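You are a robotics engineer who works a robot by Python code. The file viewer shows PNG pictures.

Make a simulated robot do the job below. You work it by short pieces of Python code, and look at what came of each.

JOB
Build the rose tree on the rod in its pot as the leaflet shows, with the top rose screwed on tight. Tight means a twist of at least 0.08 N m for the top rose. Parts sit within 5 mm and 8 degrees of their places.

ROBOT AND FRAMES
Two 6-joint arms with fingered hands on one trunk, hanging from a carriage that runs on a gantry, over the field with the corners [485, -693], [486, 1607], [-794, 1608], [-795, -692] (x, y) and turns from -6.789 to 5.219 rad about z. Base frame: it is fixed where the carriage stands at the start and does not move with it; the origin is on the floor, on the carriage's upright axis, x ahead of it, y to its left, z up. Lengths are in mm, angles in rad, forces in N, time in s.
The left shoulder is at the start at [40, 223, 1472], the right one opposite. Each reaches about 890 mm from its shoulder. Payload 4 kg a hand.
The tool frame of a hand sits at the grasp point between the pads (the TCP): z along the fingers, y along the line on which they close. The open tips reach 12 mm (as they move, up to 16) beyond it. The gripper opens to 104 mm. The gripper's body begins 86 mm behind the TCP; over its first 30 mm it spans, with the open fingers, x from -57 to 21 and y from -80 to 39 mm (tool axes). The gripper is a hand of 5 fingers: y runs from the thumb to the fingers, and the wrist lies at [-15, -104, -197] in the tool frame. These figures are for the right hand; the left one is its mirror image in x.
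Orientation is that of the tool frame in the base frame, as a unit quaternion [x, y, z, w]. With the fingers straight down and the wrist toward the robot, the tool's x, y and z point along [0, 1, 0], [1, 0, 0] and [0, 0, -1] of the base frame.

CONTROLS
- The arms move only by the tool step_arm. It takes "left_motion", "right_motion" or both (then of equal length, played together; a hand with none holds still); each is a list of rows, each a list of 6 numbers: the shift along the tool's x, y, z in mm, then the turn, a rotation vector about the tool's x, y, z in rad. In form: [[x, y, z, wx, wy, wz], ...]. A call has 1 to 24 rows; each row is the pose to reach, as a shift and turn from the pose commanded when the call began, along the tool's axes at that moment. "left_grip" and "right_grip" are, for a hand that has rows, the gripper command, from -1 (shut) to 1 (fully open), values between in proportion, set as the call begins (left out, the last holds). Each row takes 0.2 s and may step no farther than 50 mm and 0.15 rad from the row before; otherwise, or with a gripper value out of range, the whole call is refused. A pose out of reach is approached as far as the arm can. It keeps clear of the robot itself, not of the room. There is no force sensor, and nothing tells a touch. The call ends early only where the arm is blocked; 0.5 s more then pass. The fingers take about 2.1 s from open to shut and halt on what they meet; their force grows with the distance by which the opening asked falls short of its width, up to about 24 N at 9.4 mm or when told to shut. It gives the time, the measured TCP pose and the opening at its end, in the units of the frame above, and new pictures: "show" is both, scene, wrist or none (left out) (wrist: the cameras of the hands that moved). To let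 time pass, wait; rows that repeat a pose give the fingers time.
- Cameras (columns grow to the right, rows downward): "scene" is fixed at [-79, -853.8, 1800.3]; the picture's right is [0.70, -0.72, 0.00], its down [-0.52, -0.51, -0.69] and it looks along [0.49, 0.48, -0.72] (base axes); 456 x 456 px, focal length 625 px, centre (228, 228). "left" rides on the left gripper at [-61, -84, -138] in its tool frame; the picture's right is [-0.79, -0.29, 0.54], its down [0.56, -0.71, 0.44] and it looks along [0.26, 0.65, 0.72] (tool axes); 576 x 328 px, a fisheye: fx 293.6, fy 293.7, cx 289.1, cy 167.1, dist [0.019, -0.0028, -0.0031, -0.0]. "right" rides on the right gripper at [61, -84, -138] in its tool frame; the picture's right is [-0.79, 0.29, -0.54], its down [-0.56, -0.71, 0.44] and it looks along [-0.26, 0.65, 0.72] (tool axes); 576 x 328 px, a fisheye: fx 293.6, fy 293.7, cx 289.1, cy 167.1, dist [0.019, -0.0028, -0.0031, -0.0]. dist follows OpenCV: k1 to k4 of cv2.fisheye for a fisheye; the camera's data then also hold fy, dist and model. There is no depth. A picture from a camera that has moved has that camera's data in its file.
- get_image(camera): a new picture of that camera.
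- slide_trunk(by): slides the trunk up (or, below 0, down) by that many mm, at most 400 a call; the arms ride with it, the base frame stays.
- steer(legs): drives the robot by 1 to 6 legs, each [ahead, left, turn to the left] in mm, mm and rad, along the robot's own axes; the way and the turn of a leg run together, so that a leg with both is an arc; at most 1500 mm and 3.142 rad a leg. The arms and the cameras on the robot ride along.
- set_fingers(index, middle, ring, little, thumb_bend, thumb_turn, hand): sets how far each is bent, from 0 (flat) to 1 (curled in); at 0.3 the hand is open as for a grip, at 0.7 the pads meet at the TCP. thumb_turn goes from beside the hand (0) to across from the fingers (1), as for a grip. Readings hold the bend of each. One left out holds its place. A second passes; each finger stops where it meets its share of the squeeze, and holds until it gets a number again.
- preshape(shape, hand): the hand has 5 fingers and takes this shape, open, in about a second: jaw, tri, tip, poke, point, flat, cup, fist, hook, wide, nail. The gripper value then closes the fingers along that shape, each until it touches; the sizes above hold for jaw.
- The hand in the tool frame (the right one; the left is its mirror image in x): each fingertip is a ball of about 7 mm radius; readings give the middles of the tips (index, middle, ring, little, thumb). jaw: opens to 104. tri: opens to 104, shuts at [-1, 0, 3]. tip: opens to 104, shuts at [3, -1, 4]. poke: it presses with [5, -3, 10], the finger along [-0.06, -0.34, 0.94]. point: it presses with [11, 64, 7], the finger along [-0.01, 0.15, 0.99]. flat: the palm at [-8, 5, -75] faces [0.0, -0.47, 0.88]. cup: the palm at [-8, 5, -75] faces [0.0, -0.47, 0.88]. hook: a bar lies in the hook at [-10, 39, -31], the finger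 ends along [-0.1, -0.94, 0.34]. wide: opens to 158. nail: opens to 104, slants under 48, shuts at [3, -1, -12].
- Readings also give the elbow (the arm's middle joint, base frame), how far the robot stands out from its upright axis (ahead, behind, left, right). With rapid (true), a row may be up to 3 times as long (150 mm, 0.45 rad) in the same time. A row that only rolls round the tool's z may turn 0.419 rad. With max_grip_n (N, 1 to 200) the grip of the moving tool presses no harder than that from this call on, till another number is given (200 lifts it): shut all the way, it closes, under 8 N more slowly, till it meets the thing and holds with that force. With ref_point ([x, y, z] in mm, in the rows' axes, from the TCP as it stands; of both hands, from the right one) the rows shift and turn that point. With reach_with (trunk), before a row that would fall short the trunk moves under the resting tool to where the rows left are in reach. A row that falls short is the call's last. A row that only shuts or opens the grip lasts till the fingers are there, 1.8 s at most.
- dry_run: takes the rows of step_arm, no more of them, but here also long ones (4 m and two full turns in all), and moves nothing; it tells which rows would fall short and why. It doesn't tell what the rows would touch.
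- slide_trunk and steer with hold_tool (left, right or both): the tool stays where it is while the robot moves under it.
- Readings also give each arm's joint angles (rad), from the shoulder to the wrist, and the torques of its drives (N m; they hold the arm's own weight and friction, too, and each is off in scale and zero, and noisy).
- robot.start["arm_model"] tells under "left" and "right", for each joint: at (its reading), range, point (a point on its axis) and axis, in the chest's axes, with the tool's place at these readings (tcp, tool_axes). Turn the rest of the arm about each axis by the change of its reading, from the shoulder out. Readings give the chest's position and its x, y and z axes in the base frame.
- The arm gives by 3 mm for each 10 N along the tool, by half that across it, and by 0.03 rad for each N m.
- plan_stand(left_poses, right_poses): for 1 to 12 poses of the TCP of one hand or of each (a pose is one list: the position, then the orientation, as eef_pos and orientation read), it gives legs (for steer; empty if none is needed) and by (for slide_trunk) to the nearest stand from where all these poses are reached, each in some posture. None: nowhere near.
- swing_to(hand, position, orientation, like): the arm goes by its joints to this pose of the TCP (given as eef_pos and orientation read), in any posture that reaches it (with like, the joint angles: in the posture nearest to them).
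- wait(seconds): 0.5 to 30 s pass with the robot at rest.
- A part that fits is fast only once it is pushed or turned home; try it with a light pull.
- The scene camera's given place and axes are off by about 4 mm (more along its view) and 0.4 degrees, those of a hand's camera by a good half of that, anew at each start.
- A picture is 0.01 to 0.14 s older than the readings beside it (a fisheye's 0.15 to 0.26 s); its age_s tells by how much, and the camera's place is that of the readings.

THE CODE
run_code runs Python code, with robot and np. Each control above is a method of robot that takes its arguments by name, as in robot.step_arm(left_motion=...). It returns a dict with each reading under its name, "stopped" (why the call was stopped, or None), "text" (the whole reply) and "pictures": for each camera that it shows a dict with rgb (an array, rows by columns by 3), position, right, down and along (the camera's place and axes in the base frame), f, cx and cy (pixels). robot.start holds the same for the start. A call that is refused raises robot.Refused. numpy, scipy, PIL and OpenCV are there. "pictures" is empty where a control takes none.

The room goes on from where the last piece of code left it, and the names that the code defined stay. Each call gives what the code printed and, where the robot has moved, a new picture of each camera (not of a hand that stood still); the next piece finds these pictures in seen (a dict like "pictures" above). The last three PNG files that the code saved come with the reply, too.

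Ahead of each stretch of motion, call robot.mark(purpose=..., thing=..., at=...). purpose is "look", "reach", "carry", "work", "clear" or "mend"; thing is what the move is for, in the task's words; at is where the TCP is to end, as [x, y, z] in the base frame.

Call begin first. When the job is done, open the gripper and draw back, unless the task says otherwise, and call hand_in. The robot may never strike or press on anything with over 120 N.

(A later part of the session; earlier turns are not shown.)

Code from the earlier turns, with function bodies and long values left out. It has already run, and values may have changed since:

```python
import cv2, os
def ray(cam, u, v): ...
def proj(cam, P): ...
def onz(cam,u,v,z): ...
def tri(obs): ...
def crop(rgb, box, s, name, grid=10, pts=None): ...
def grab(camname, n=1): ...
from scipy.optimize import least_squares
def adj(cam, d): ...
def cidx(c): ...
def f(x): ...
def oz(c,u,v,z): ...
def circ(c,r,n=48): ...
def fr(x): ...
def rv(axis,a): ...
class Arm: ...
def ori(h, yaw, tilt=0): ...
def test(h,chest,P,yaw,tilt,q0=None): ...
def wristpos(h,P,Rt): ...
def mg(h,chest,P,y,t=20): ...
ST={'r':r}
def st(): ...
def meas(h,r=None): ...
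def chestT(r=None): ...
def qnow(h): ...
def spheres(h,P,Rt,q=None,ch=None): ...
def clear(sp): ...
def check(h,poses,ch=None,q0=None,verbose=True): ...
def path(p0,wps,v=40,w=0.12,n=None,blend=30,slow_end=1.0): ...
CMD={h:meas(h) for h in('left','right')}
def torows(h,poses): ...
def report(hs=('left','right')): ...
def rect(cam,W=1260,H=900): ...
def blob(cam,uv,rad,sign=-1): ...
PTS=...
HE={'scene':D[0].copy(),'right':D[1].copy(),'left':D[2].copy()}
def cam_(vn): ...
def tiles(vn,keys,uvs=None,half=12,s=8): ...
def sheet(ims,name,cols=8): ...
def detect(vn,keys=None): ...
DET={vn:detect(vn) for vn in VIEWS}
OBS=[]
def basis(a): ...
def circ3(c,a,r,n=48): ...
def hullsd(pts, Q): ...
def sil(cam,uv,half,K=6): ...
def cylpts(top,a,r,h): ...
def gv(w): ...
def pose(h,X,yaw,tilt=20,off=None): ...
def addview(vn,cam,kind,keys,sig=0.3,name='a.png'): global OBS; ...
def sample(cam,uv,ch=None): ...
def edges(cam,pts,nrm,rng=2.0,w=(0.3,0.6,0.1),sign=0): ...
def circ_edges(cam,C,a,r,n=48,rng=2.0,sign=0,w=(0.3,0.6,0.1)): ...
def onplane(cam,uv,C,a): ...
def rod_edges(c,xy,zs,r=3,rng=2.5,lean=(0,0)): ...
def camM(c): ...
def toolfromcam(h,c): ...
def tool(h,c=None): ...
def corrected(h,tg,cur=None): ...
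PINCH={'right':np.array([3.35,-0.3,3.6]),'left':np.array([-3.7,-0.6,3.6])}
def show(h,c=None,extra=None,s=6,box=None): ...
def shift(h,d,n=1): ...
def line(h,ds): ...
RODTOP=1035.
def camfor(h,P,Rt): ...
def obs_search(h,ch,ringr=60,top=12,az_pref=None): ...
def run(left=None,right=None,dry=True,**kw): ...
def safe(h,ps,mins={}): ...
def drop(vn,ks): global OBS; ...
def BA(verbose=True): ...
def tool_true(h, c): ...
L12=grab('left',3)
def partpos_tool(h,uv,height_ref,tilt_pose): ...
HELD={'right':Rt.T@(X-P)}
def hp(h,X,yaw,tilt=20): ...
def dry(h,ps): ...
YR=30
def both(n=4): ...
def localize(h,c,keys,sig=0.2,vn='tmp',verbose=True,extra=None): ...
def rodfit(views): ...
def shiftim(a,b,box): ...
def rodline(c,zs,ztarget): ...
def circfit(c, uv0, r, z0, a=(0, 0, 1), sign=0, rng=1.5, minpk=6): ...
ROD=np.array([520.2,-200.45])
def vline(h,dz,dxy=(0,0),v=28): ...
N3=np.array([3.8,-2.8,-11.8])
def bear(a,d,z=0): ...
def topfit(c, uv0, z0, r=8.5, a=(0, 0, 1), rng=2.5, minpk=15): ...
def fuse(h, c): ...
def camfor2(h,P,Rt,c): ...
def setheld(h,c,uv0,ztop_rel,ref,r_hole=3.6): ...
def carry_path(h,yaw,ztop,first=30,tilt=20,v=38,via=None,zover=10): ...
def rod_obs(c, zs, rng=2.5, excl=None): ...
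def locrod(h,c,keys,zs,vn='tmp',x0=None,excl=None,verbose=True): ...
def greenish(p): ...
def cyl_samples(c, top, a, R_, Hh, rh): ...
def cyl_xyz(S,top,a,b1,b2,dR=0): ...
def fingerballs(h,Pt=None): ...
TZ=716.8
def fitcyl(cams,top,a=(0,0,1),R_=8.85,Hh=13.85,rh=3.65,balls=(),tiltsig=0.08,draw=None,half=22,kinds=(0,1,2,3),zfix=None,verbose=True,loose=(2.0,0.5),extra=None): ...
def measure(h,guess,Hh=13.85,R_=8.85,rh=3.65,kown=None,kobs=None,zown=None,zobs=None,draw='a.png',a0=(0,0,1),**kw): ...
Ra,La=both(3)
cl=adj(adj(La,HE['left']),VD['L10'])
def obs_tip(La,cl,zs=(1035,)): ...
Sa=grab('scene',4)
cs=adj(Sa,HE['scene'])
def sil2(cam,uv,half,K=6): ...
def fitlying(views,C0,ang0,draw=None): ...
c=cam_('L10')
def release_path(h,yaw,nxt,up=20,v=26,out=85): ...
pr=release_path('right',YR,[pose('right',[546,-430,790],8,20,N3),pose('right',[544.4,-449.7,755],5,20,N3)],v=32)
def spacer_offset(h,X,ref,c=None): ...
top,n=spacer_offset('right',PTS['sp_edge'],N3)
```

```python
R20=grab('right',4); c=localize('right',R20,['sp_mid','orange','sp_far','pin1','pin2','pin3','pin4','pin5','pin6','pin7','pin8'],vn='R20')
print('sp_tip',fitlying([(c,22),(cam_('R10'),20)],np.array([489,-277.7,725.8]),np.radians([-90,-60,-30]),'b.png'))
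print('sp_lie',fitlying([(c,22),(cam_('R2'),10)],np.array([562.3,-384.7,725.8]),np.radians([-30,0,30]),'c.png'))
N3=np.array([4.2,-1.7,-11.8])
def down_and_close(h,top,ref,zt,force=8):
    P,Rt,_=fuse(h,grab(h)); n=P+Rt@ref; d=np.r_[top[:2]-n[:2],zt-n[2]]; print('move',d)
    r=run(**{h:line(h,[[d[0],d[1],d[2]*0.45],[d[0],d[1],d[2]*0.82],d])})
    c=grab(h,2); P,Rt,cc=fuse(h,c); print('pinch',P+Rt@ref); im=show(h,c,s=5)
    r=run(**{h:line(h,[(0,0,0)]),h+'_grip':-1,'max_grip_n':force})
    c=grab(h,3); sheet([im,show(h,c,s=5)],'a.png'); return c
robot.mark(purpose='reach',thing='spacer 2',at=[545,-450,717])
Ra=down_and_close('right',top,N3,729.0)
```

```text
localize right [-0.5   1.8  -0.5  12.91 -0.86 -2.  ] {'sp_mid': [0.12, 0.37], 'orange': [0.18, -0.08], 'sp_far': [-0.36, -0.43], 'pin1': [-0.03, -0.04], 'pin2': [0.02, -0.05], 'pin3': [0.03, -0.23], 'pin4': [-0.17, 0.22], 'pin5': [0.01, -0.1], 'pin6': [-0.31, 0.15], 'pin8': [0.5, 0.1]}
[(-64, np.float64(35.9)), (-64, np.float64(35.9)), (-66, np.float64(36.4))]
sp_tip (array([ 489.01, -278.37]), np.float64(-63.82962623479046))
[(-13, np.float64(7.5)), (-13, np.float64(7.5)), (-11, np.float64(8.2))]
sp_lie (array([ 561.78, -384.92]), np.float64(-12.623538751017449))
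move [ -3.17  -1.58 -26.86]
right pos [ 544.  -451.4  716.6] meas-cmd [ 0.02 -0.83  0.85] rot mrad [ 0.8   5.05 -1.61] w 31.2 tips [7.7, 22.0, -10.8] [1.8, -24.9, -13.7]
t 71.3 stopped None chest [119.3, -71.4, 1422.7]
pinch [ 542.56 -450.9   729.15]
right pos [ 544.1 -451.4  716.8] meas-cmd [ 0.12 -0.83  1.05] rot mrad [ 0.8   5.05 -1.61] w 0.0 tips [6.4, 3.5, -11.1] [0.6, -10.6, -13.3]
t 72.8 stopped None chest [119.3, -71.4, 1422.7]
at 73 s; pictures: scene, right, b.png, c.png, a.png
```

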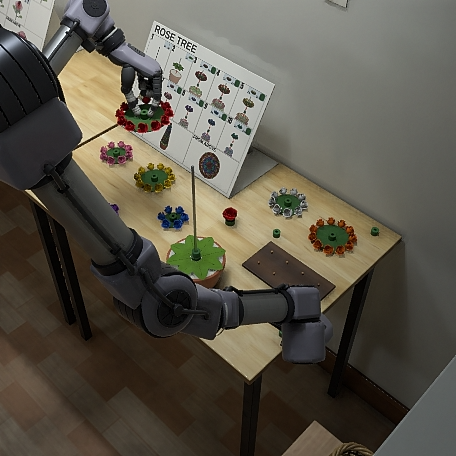

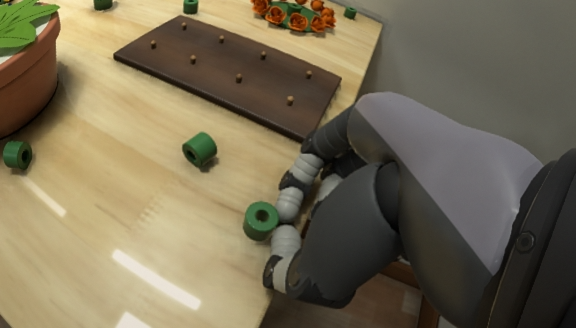

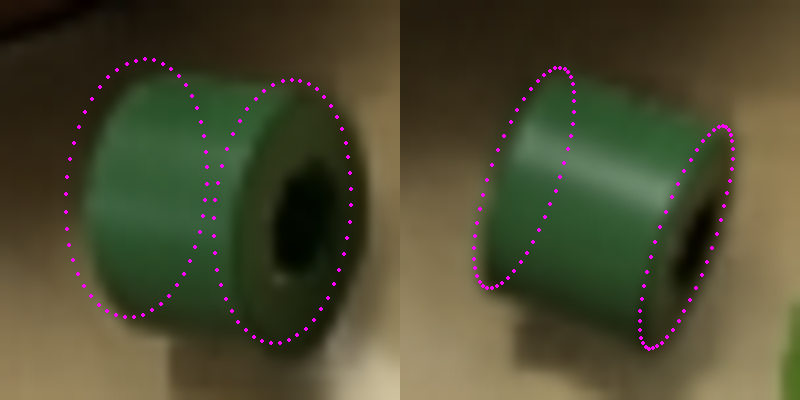

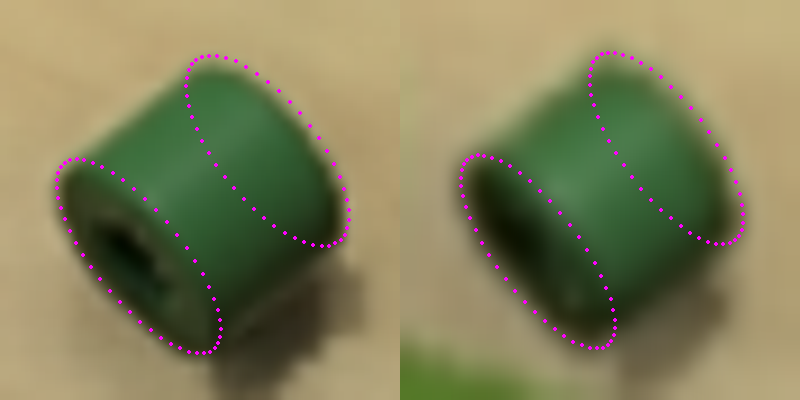

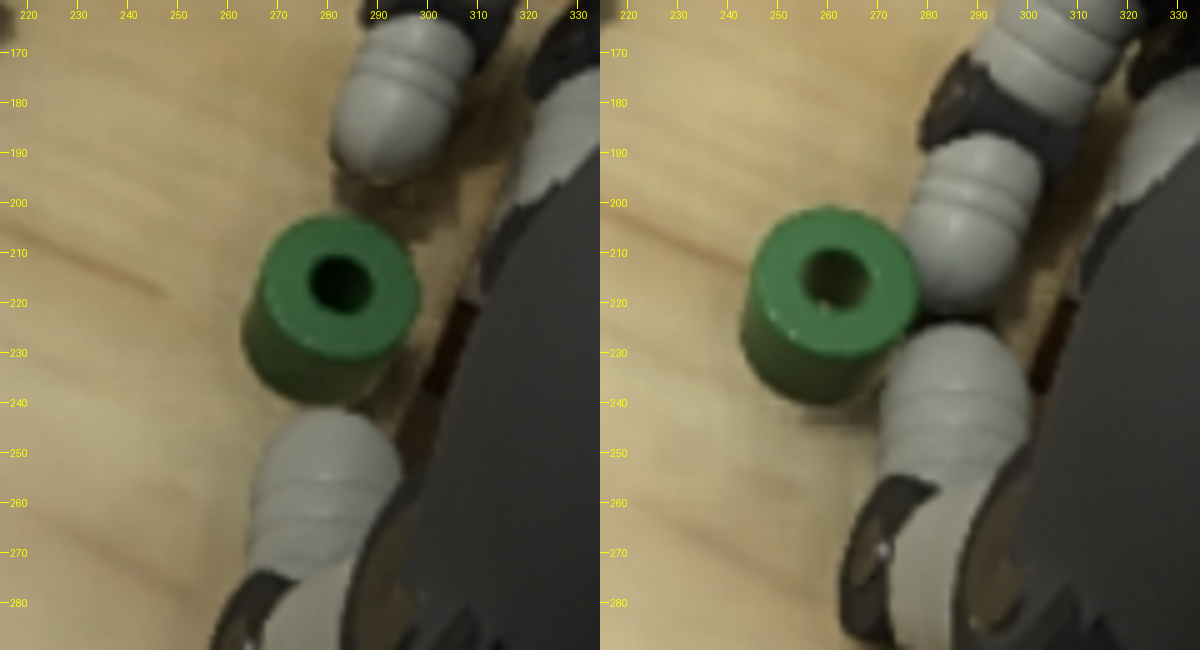

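```python
def tool_from_pixel(h,uv,ref):
    c=camfor(h,np.zeros(3),np.eye(3)); return c['position']+ray(c,*uv)*np.linalg.norm(ref-c['position'])
print(proj(camfor('right',np.zeros(3),np.eye(3)),N3))
N3=tool_from_pixel('right',(287.8,220.7),N3); print(N3)
P,Rt,cc=fuse('right',Ra); X=onz(cc,261.5,216.3,730.9); top,a=fitcyl([cc],X,tiltsig=1e-4,zfix=730.9,balls=fingerballs('right',(P,Rt)),loose=(0.01,))
n=P+Rt@N3; d=np.r_[top[:2]-n[:2],0]; print(n,top,d)
robot.mark(purpose='mend',thing='spacer 2',at=[float(x) for x in CMD['right'][0]+d])
r=run(right=line('right',[(0,0,0)]),right_grip=gv(31))
r=run(right=line('right',[d*0.4+[0,0,1.5],d*0.85+[0,0,1.5],d]))
Ra=grab('right',3); P,Rt,cc=fuse('right',Ra); n=P+Rt@N3
top,a=fitcyl([cc],np.r_[n[:2],730.9],tiltsig=1e-4,zfix=730.9,balls=fingerballs('right',(P,Rt)),loose=(0.01,)); print(n,top-n)
show('right',Ra,np.array([n,n+[0,0,1.5]])).save('a.png')
```

```text
[284.88 218.27]
[  2.27  -2.31 -12.25]
cyl top [ 536.93 -439.45  730.9 ] tilt deg [0. 0.] nuis [-0.  0.] n [74] med 0.12
[ 542.21 -452.85  729.11] [ 536.93 -439.45  730.9 ] [-5.28 13.4   0.  ]
right pos [ 544.1 -451.4  716.8] meas-cmd [ 0.12 -0.83  1.05] rot mrad [-2.22  4.67 -0.26] w 30.2 tips [7.9, 20.6, -11.6] [0.9, -23.0, -12.8]
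t 73.8 stopped None chest [119.3, -71.4, 1422.7]
right pos [ 538.4 -437.6  716. ] meas-cmd [-0.3  -0.43  0.25] rot mrad [-2.22  4.67 -0.26] w 30.5 tips [7.8, 22.0, -11.9] [0.9, -23.0, -12.8]
t 74.7 stopped None chest [119.3, -71.5, 1422.8]
cyl top [ 533.77 -437.24  730.89] tilt deg [-0.  0.] nuis [ 0. -0.] n [80] med 0.15
[ 537.15 -439.75  728.  ] [-3.38  2.52  2.88]
at 75 s; pictures: scene, right, a.png
```

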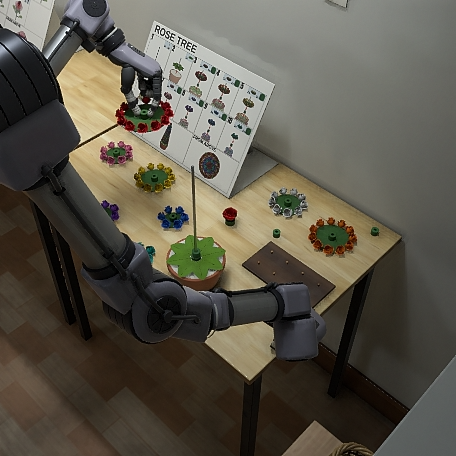

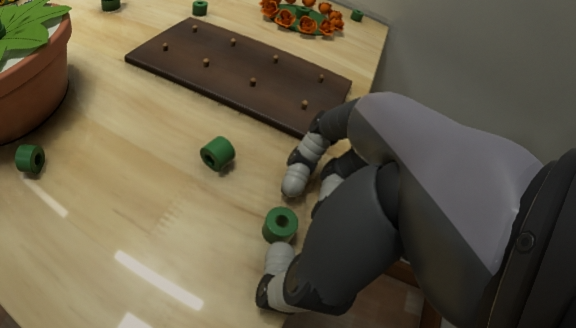

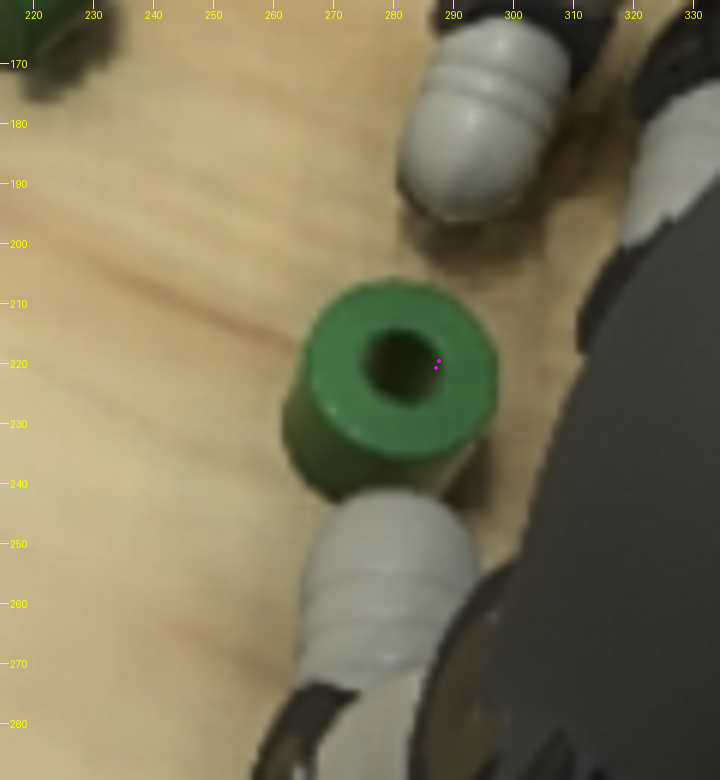

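```python
def centre_err(h,ref,ztop=730.9,R_=8.85,Hh=13.85):
    c=grab(h,3); P,Rt,cc=fuse(h,c); n=P+Rt@ref
    u=blob(cc,proj(cc,np.r_[n[:2],ztop]),9); X=onz(cc,*u,ztop)
    top,a=fitcyl([cc],X,R_=R_,Hh=Hh,tiltsig=1e-4,zfix=ztop,balls=fingerballs(h,(P,Rt)),loose=(0.01,),verbose=False)
    e=top-n; ey=Rt[:2,1]/np.linalg.norm(Rt[:2,1]); lat=e[:2]@[-ey[1],ey[0]]; print('pinch',n,'err',e,'lateral %.2f along %.2f'%(lat,e[:2]@ey),'pix',proj(cc,top))
    return e,lat,c
d=np.r_[(top-n)[:2],0.6]
r=run(right=line('right',[d*0.6+[0,0,0.5],d]))
e,lat,c=centre_err('right',N3); im=show('right',c,s=5)
if abs(lat)<1.3:
    r=run(right=line('right',[(0,0,0)]),right_grip=-1,max_grip_n=8)
Ra=grab('right',3); sheet([im,show('right',Ra,s=5)],'a.png')
```

```text
right pos [ 536.6 -434.8  717.8] meas-cmd [ 1.28 -0.14  1.45] rot mrad [-2.22  4.67 -0.26] w 30.4 tips [7.8, 22.0, -11.9] [0.9, -23.0, -12.8]
t 75.4 stopped None chest [119.3, -71.5, 1422.7]
pinch [ 533.67 -436.28  728.97] err [ 0.85 -2.13  1.93] lateral -2.20 along 0.67 pix [292.78 219.59]
at 75 s; pictures: scene, a.png
```

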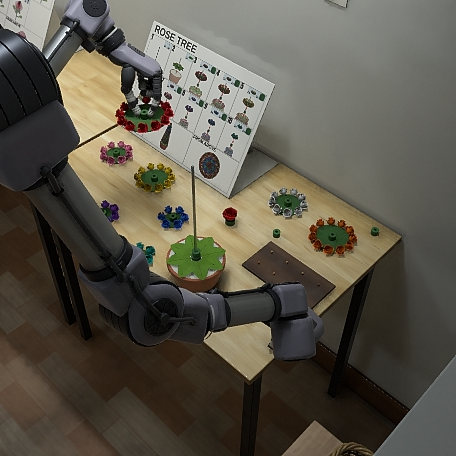

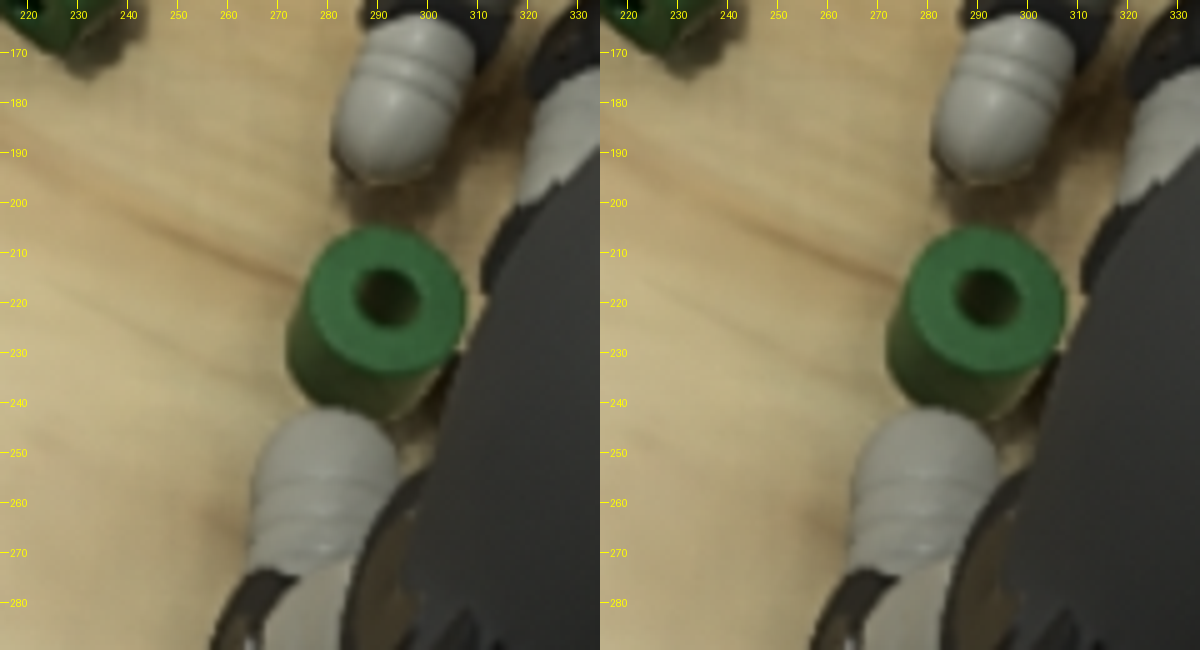

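```python
d=np.r_[e[:2]*0.9,0.2]
r=run(right=line('right',[d]))
e,lat,c=centre_err('right',N3); im=show('right',c,s=5)
if abs(lat)<1.3:
    r=run(right=line('right',[(0,0,0)]),right_grip=-1,max_grip_n=8)
Ra=grab('right',3); sheet([im,show('right',Ra,s=5)],'a.png')
```

```text
right pos [ 535.6 -436.2  716.3] meas-cmd [-0.49  0.38 -0.25] rot mrad [-2.22  4.67 -0.26] w 30.4 tips [7.8, 22.0, -11.9] [0.9, -23.0, -12.8]
t 75.8 stopped None chest [119.3, -71.5, 1422.7]
pinch [ 534.29 -437.26  729.44] err [ 2.24 -2.63  1.46] lateral -2.82 along 2.00 pix [294.31 218.41]
at 76 s; pictures: scene, a.png
```

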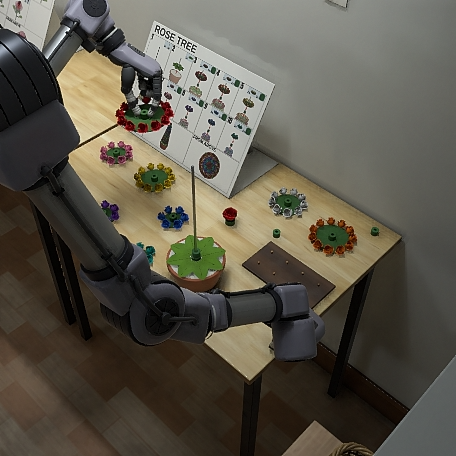

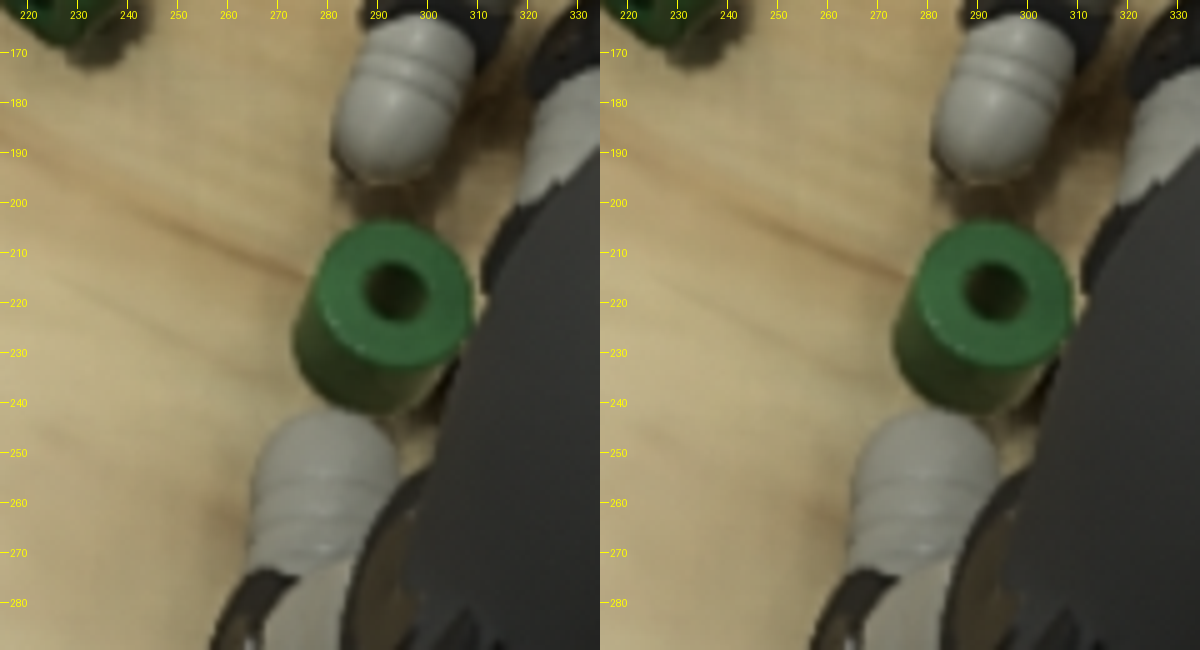

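```python
print(st()['right_joint angles'],st()['right_joint torques'])
KB=['pin1','pin2','pin3','pin4','pin5','pin6','pin7','pin8']
_=localize('right',c,KB)
d=np.r_[e[:2]*0.9,0.1]
r=run(right=line('right',[d]))
e,lat,c=centre_err('right',N3); im=show('right',c,s=5); _=localize('right',c,KB); print(st()['right_joint angles'],st()['right_joint torques'])
if abs(lat)<1.3:
    r=run(right=line('right',[(0,0,0)]),right_grip=-1,max_grip_n=8)
Ra=grab('right',3); sheet([im,show('right',Ra,s=5)],'a.png')
```

```text
[0.093, 0.363, 0.0, 0.953, 1.201, -0.681, -0.73] [9.21, 9.08, -0.03, 5.34, -0.09, 0.14, -0.06]
localize right [ 0.04  0.57  0.4  -1.44 -0.38 -0.69] {'pin1': [0.07, 0.04], 'pin2': [0.21, 0.15], 'pin3': [-0.45, 0.04], 'pin4': [-0.21, -0.02], 'pin5': [-0.23, -0.06], 'pin6': [0.03, 0.06], 'pin7': [0.09, -0.17], 'pin8': [0.22, 0.02]}
right pos [ 537.5 -438.2  717.1] meas-cmd [-0.6   0.75  0.45] rot mrad [-0.79  3.83 -3.3 ] w 30.4 tips [7.8, 22.0, -11.9] [0.9, -23.0, -12.8]
t 76.5 stopped None chest [119.2, -71.4, 1422.7]
pinch [ 535.94 -440.14  729.15] err [-1.45  1.4   1.76] lateral 1.52 along -1.33 pix [285.22 220.2 ]
localize right [ 1.37 -0.82  0.4   0.4   0.22 -1.76] {'pin1': [-0.1, 0.09], 'pin2': [-0.02, 0.18], 'pin3': [-0.13, -0.34], 'pin4': [-0.29, -0.04], 'pin5': [0.01, -0.01], 'pin6': [0.08, -0.06], 'pin7': [0.23, 0.07], 'pin8': [0.19, -0.03]}
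[0.105, 0.365, 0.0, 0.937, 1.21, -0.684, -0.74] [8.61, 8.8, -0.04, 5.74, -0.19, 0.28, -0.04]
at 77 s; pictures: scene, a.png
```

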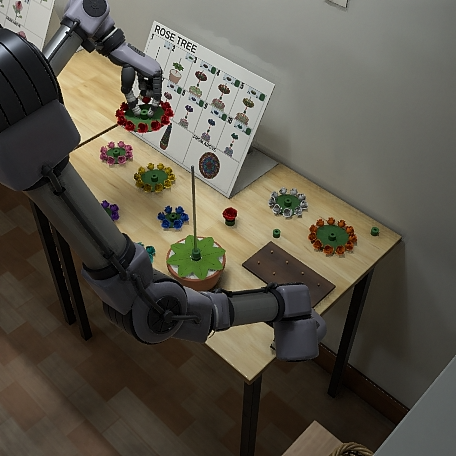

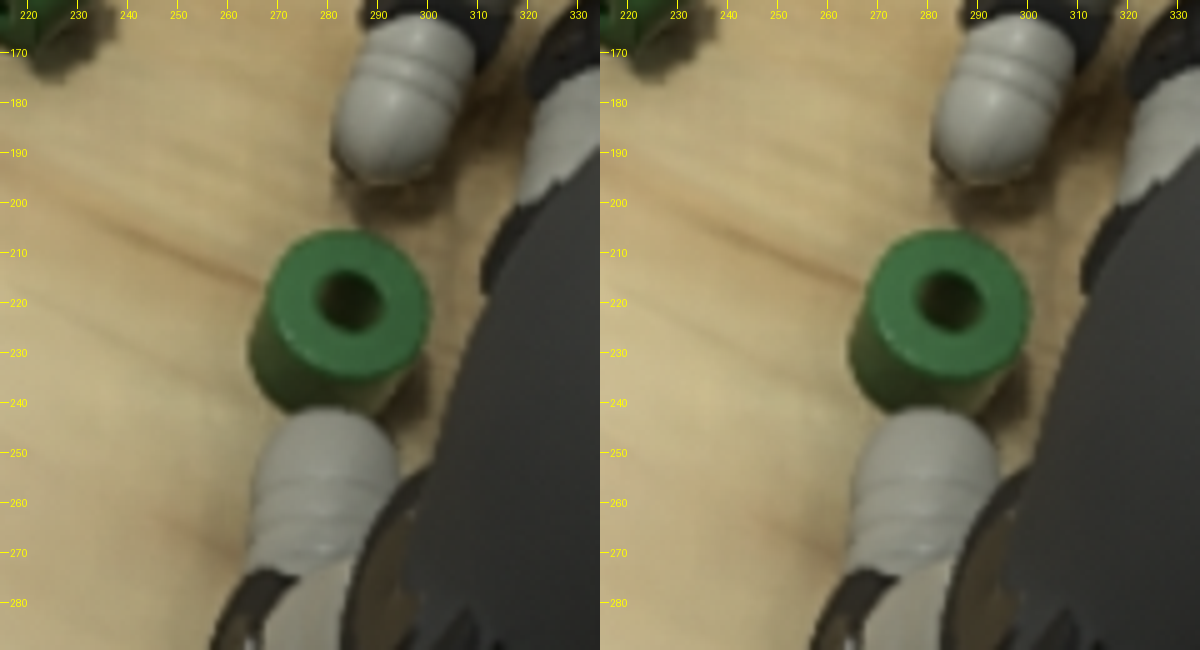

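```python
def settle():
    ST['r']=robot.wait(seconds=0.5)
settle()
e,lat,c=centre_err('right',N3); im=show('right',c,s=5); _=localize('right',c,KB)
if abs(lat)>=1.2:
    r=run(right=line('right',[np.r_[e[:2],0]])); settle(); e,lat,c=centre_err('right',N3); im=show('right',c,s=5)
if abs(lat)<1.2:
    r=run(right=line('right',[(0,0,0)]),right_grip=-1,max_grip_n=8)
Ra=grab('right',3); sheet([im,show('right',Ra,s=5)],'a.png')
```

```text
pinch [ 536.   -440.21  729.15] err [-0.95  1.45  1.76] lateral 1.53 along -0.82 pix [285.49 219.43]
localize right [ 1.09 -0.55  0.58 -0.01 -0.11 -0.91] {'pin1': [-0.03, 0.26], 'pin2': [-0.42, 0.08], 'pin3': [-0.25, -0.31], 'pin4': [-0.19, 0.08], 'pin5': [0.04, -0.16], 'pin6': [0.24, -0.01], 'pin7': [0.15, 0.0], 'pin8': [0.41, -0.0]}
right pos [ 535.9 -437.2  716.5] meas-cmd [-1.25  0.3  -0.15] rot mrad [-1.99  4.93 -1.59] w 30.4 tips [7.8, 22.0, -11.9] [0.9, -23.0, -12.8]
t 77.6 stopped None chest [119.2, -71.4, 1422.7]
pinch [ 535.14 -438.46  729.5 ] err [0.27 0.31 1.41] lateral 0.29 along 0.29 pix [288.08 218.9 ]
right pos [ 535.7 -437.1  716.5] meas-cmd [-1.45  0.4  -0.15] rot mrad [-0.53  3.6  -1.85] w 13.9 tips [6.6, 10.6, -12.4] [-0.1, -16.9, -12.9]
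t 79.4 stopped None chest [119.2, -71.4, 1422.7]
at 79 s; pictures: scene, right, a.png
```

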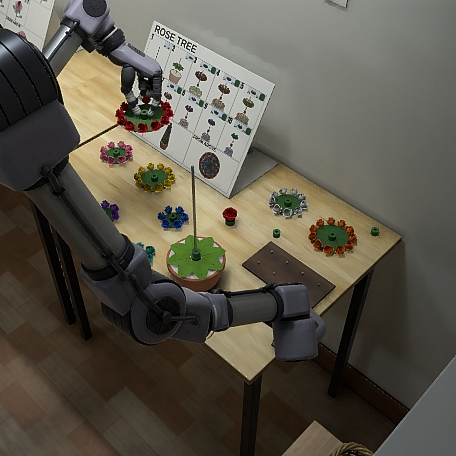

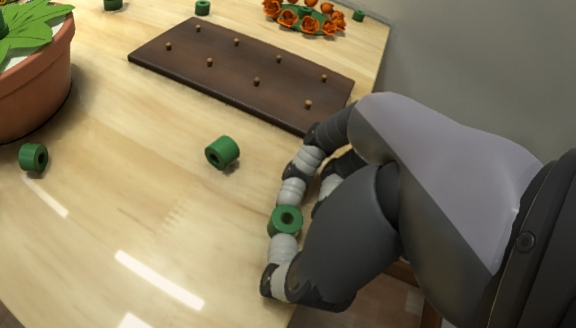

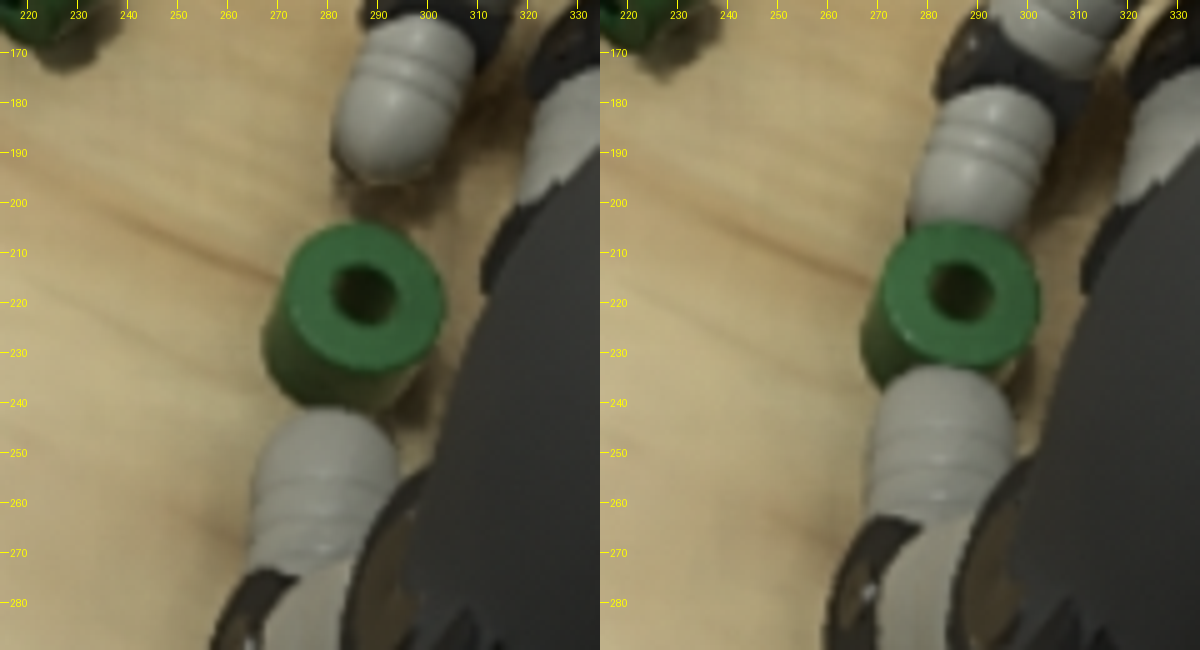

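```python
settle(); Ra=grab('right',3); uv=setheld('right',Ra,(287,218.3),1.6,N3)
# red ring in the left hand
La=grab('left',4); PINCH['left']=tool_from_pixel('left',(301.5,226),PINCH['left']); print(PINCH['left'])
uvl=setheld('left',La,(302.3,222.6),1.8,PINCH['left'])
P,Rt=CMD['right']
ROBS=hp('right',[588,-430,1040],45)
pr=path(CMD['right'],[(P+[0,0,35],Rt),ROBS],v=40,blend=20)
CMD['left']=fuse('left',La)[:2]
pl=path(CMD['left'],[hp('left',[520,58,1078],-30)],n=len(pr))
safe('right',pr); safe('left',pl)
robot.mark(purpose='carry',thing='red rose ring (left hand); spacer 2 to beside the rod (right hand)',at=[520,-200,1078])
r=run(left=pl,right=pr)
settle(); La=grab('left',3); Ra=grab('right',3)
sheet([show('left',La,box=(200,130,420,328),s=3.3),show('right',Ra,s=5)],'a.png')
```

```text
held [288.62 217.76] 3.7172471802076603 [  3.04  -1.34 -13.68]
[-2.8  -0.79  3.35]
held [302.53 223.66] 3.4346836518989745 [-4.46 -0.6   2.03]
right n 10 ikerr 0.0 margin 0.45 dq 0.18 {'rod': 211, 'stack': 162, 'table': 30, 'leaflet': 389, 'wall': 280} q [ 0.25  0.67  1.65  1.33 -1.55 -0.51]
left n 10 ikerr 0.0 margin 0.12 dq 0.05 {'rod': 204, 'stack': 290, 'table': 315, 'leaflet': 256, 'wall': 285} q [ 0.08 -0.12  2.3   0.48 -1.89 -0.15]
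left pos [ 522.1   60.6 1079.3] meas-cmd [-0.86 -1.33  0.92] rot mrad [-0.28  3.46 -1.35] w 13.4 tips [-6.2, 10.9, 4.1] [-0.1, -15.1, 3.0]
right pos [ 586.7 -427.5 1026.3] meas-cmd [-0.96  0.27  0.19] rot mrad [-2.47 -1.71 -4.56] w 12.3 tips [7.4, 9.7, -11.3] [-0.1, -16.9, -12.9]
t 82.4 stopped None chest [119.2, -71.5, 1422.7]
at 83 s; pictures: scene, right, left, a.png
```

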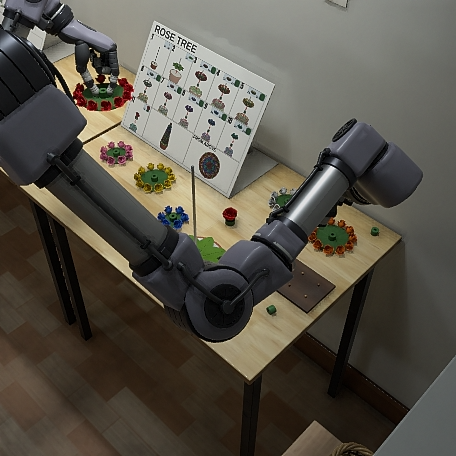

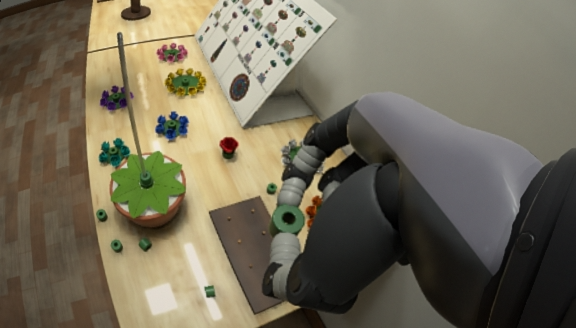

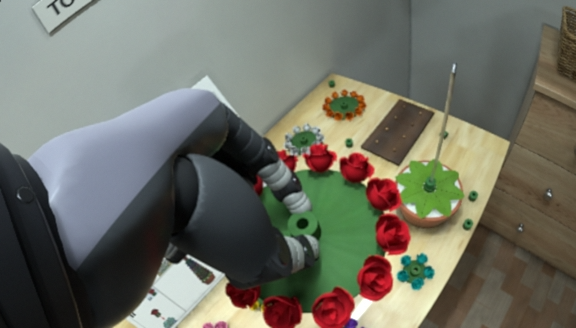

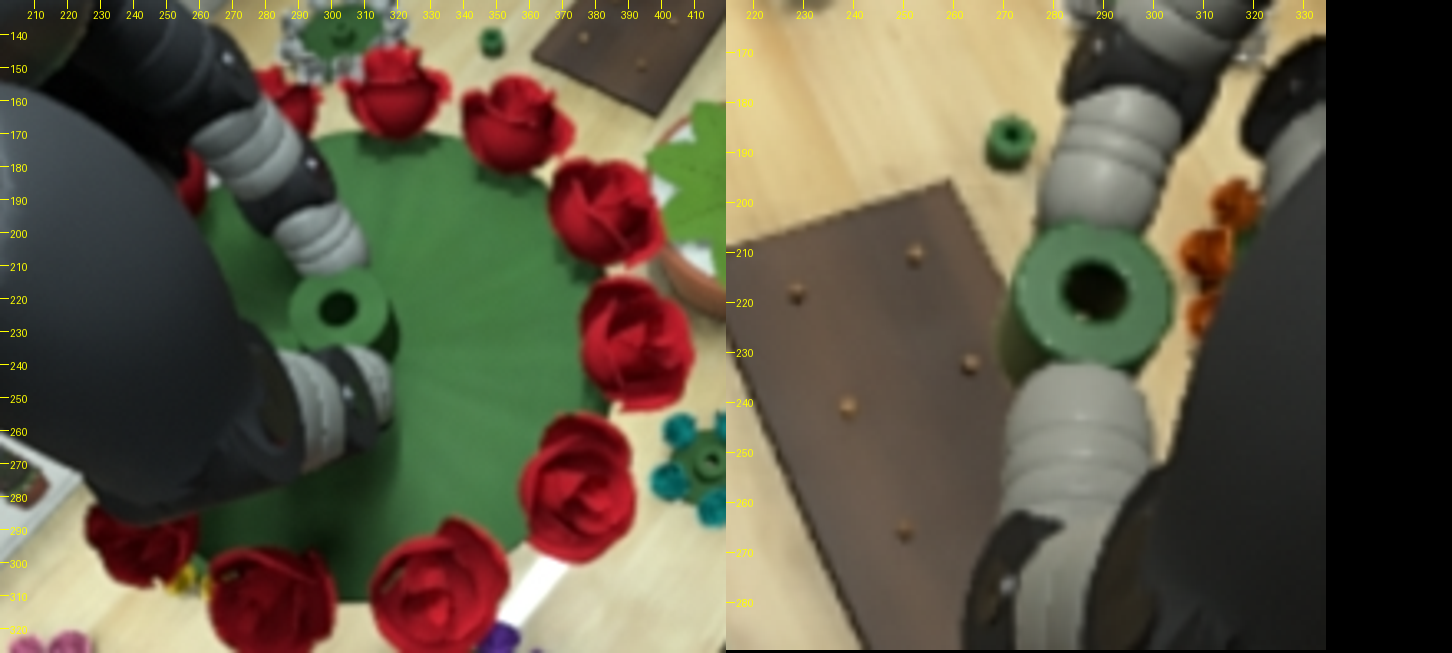

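```python
R21=grab('right',6); L21=grab('left',6)
ims=addview('R21',R21,'right',['sp_near','sp_set','sp_mid','teal','blue','purple','yellow','pink','pin1','pin2','pin5','pin6','pin7'])
ims+=addview('L21',L21,'left',['sp_near','sp_set','sp_mid','sp_far','orange','white','pin1','pin2','pin3','pin4','pin5','pin6','pin7','pin8'])
sheet(ims,'a.png',9)
cr,cl=cam_('R21'),cam_('L21'); T=np.r_[ROD,RODTOP]
sheet([crop(c['rgb'],(u[0]-15,u[1]-12,u[0]+15,u[1]+25),16,None,5,u-.5) for c,u in ((cr,proj(cr,T)),(cl,proj(cl,T)))],'b.png')
```

```text
at 83 s; pictures: a.png, b.png
```

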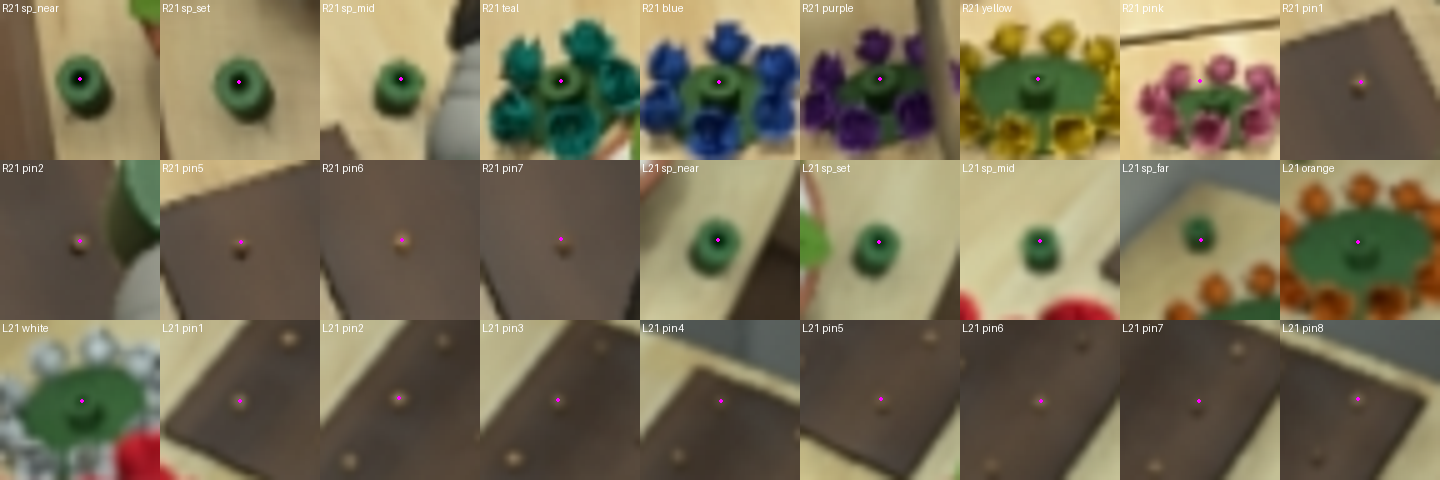

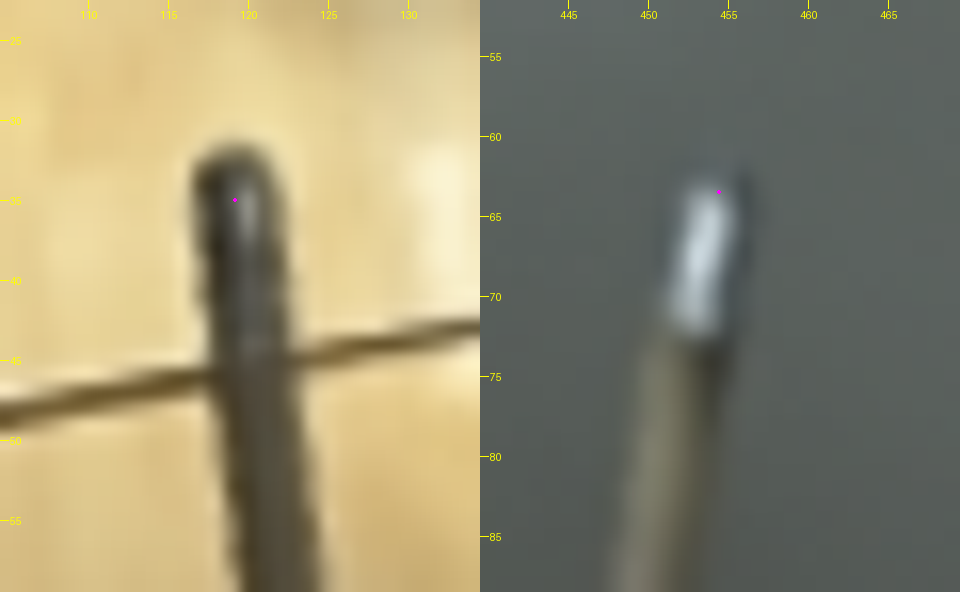

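```python
drop('R21',['pink']); drop('L21',['sp_far','pin4']); drop('L10',['sp_far'])
c=cam_('R21'); u=blob(c,DET['R21']['pink']+[2.3,2.3],1.8); print(u-proj(c,PTS['pink'])); OBS.append(('R21','pink',u,0.5))
PTS['rodtip']=np.r_[ROD,1036.]
OBS+=[('R21','rodtip',np.array([119.8,33.1]),0.4),('L21','rodtip',np.array([454.5,62.6]),0.7),('L10','rodtip',np.array([463.7,28.0]),0.6),('S10','rodtip',np.array([192.6,165.8]),0.7)]
PTS['rodbase']=np.r_[ROD,777.7]; OBS+=[('R10','rodbase',np.array([141,50.5]),0.5),('L10','rodbase',np.array([434.6,186.4]),0.4),('R3','rodbase',np.array([254.1,60.7]),0.5)]
BA()
robot.mark(purpose='carry',thing='red rose ring',at=[522,-197,1079])
ch0=chestT(); r=robot.steer(legs=[[0,-258,0]],hold_tool='right'); ST['r']=r; print(r['text'])
```

```text
[0.45 1.72]
scene [1.24 1.07 2.8 ] [ 1.45 12.91 -6.12]
right [ 1.72  0.38 -0.61] [-1.04 -1.44  1.46]
left [-0.27  1.54  1.6 ] [0.08 0.93 0.32]
S0 rms 0.16 [0. 0. 0. 0. 0. 0.] []
R0 rms 0.09 [-0.2   0.    0.34 -0.05 -0.58 -0.16] []
L0 rms 0.08 [-0.92  0.45 -0.1  -0.52 -1.22  0.27] []
R2 rms 0.08 [ 0.14  0.54  0.17 -0.31  0.17 -0.35] []
L2 rms 0.10 [ 0.48 -0.03  1.1   0.34  1.49 -1.02] []
R3 rms 0.12 [ 0.1  -1.06  0.33  0.86  0.79 -1.05] []
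L3 rms 0.03 [-0.09  0.18 -0.31  0.19  0.11  0.6 ] []
R10 rms 0.07 [-0.67  0.07 -0.08  0.88  0.29  1.63] []
L10 rms 0.06 [ 0.16 -0.29 -0.44  0.09 -0.62 -0.43] []
S10 rms 0.08 [0. 0. 0. 0. 0. 0.] []
R21 rms 0.43 [ 1.07  0.41 -0.99 -1.84 -1.17  0.48] [('pink', array([-0.2, -2.1]))]
L21 rms 0.19 [ 0.24 -0.02  0.2  -0.08  0.59  0.67] [('pin7', array([-0.1,  0.8]))]
{'blue': [598.1, -37.1, 733.5], 'leafhub': [499.6, -357.5, 725.7], 'orange': [819.6, -345.6, 733.5], 'purple': [487.6, 91.9, 733.5], 'red': [504.3, 235.2, 733.5], 'rodbase': [519.8, -199.5, 778.0], 'rodtip': [519.9, -198.8, 1036.9], 'sp8': [578.4, -302.9, 731.4], 'sp_edge': [543.6, -448.6, 731.4], 'sp_far': [904.9, -406.7, 731.4], 'sp_leaf': [483.6, -347.8, 735.9], 'sp_mid': [736.0, -246.0, 731.4], 'sp_near': [425.9, -202.9, 731.3], 'sp_set': [441.3, -265.8, 731.3], 'sp_tip': [496.2, -285.9, 734.1], 'teal': [467.5, -72.8, 733.5], 'white': [833.2, -198.1, 733.5], 'yellow': [661.6, 102.2, 733.5]}
time: 88.6
left_eef_pos: [521.2, -199.3, 1079.9]
left_orientation: [0.854, 0.491, -0.152, 0.086]
left_gripper_width: 13.4
left_shape: tip
left_bend: [0.67, 0.98, 1.0, 1.0, 0.64, 1.0]
left_fingertips: [[-6.2, 10.9, 4.1], [10.2, -2.9, -54.7], [27.7, -6.0, -62.5], [41.7, -9.2, -68.4], [-0.1, -15.1, 3.0]]
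left_joint angles: [0.082, -0.122, 0.0, 2.3, 0.483, -1.901, -0.15]
left_joint torques: [10.54, -2.73, 1.12, 5.09, -0.1, 0.68, 0.19]
left_elbow: [214.8, -153.2, 1083.3]
right_eef_pos: [587.1, -431.9, 1026.3]
right_orientation: [0.376, 0.91, 0.066, -0.16]
right_gripper_width: 10.1
right_shape: nail
right_bend: [0.74, 1.0, 1.0, 1.0, 0.5, 1.0]
right_fingertips: [[7.4, 9.7, -11.3], [-10.0, -2.2, -58.4], [-27.2, -5.6, -66.1], [-43.0, -7.2, -70.7], [0.6, -15.8, -13.2]]
right_joint angles: [0.26, -0.15, 0.0, 1.878, 0.532, -1.806, -0.436]
right_joint torques: [13.41, -2.34, -0.04, 6.64, 0.08, 0.42, -0.07]
right_elbow: [275.1, -501.0, 1102.2]
trunk travel left (down, up): [-595.0, 205.0]
robot x, y, heading: [119.1, -333.8, 0.0]
stands out: [548.0, 94.0, 306.0, 286.0]
chest position: [117.8, -331.4, 1421.5]
chest axes: [[1.0, -0.0019, 0.0], [0.0019, 1.0, -0.0004], [0.0, 0.0004, 1.0]]
at 89 s; pictures: scene, right, left
```

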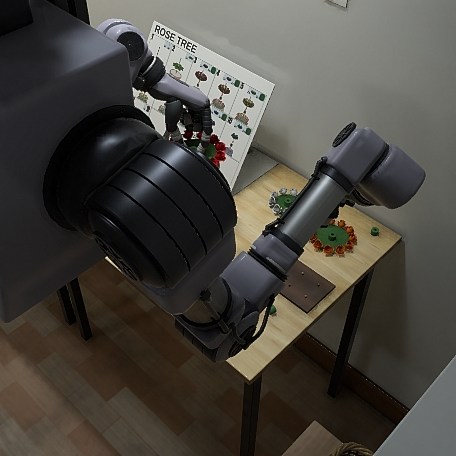

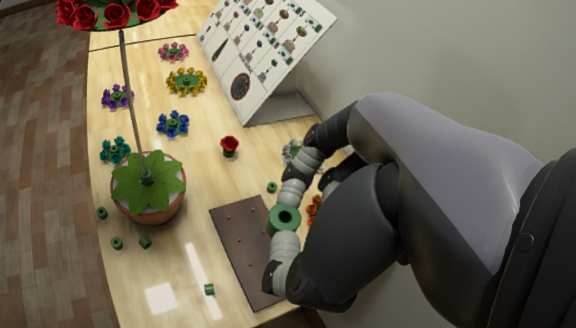

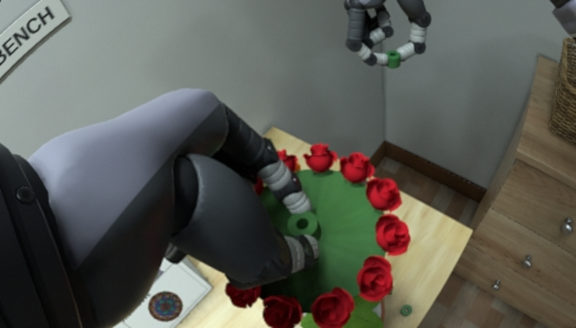

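```python
ROD=np.array([519.8,-199.4]); RODTOP=1036.7; TZ=717.3; ZSP=731.3
drop('R21',['pink'])
La=grab('left',3); Ra=grab('right',3)
def resync(h,c=None):
    P,Rt,_=fuse(h,c or grab(h)); return P,Rt
def heading(): return np.arctan2(chestT()[1][1,0],chestT()[1][0,0])
dh=rv([0,0,1],heading()-np.arctan2(ch0[1][1,0],ch0[1][0,0]))
CMD['left']=(resync('left',La)[0],dh@CMD['left'][1]); CMD['right']=(resync('right',Ra)[0],CMD['right'][1])
X=CMD['left'][0]+fuse('left',La)[1]@HELD['left']; print(X)
d=np.r_[ROD-X[:2],1059-X[2]]
robot.mark(purpose='carry',thing='red rose ring',at=[float(x) for x in CMD['left'][0]+d])
r=run(left=line('left',[d*[.7,.7,.4],d*[1,1,.8],d]),right=line('right',[(0,0,10),(0,0,21),(0,0,26)]))
settle(); La=grab('left',4); Ra=grab('right',4)
sheet([show('right',Ra,s=5),crop(Ra['rgb'],(45,0,195,100),6,None,10)],'a.png')
```

```text
[ 518.26 -203.54 1079.64]
left pos [ 523.5 -194.5 1058.8] meas-cmd [ 0.73  0.97 -0.57] rot mrad [ 1.3   3.97 -3.44] w 13.4 tips [-6.2, 10.9, 4.1] [-0.1, -15.1, 3.0]
right pos [ 586.4 -431.3 1052.2] meas-cmd [-1.19  0.97 -0.11] rot mrad [ 0.93 -1.36  1.47] w 10.1 tips [7.4, 9.7, -11.3] [0.6, -16.0, -13.6]
t 89.6 stopped None chest [117.8, -331.0, 1421.5]
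at 90 s; pictures: scene, right, left, a.png
```

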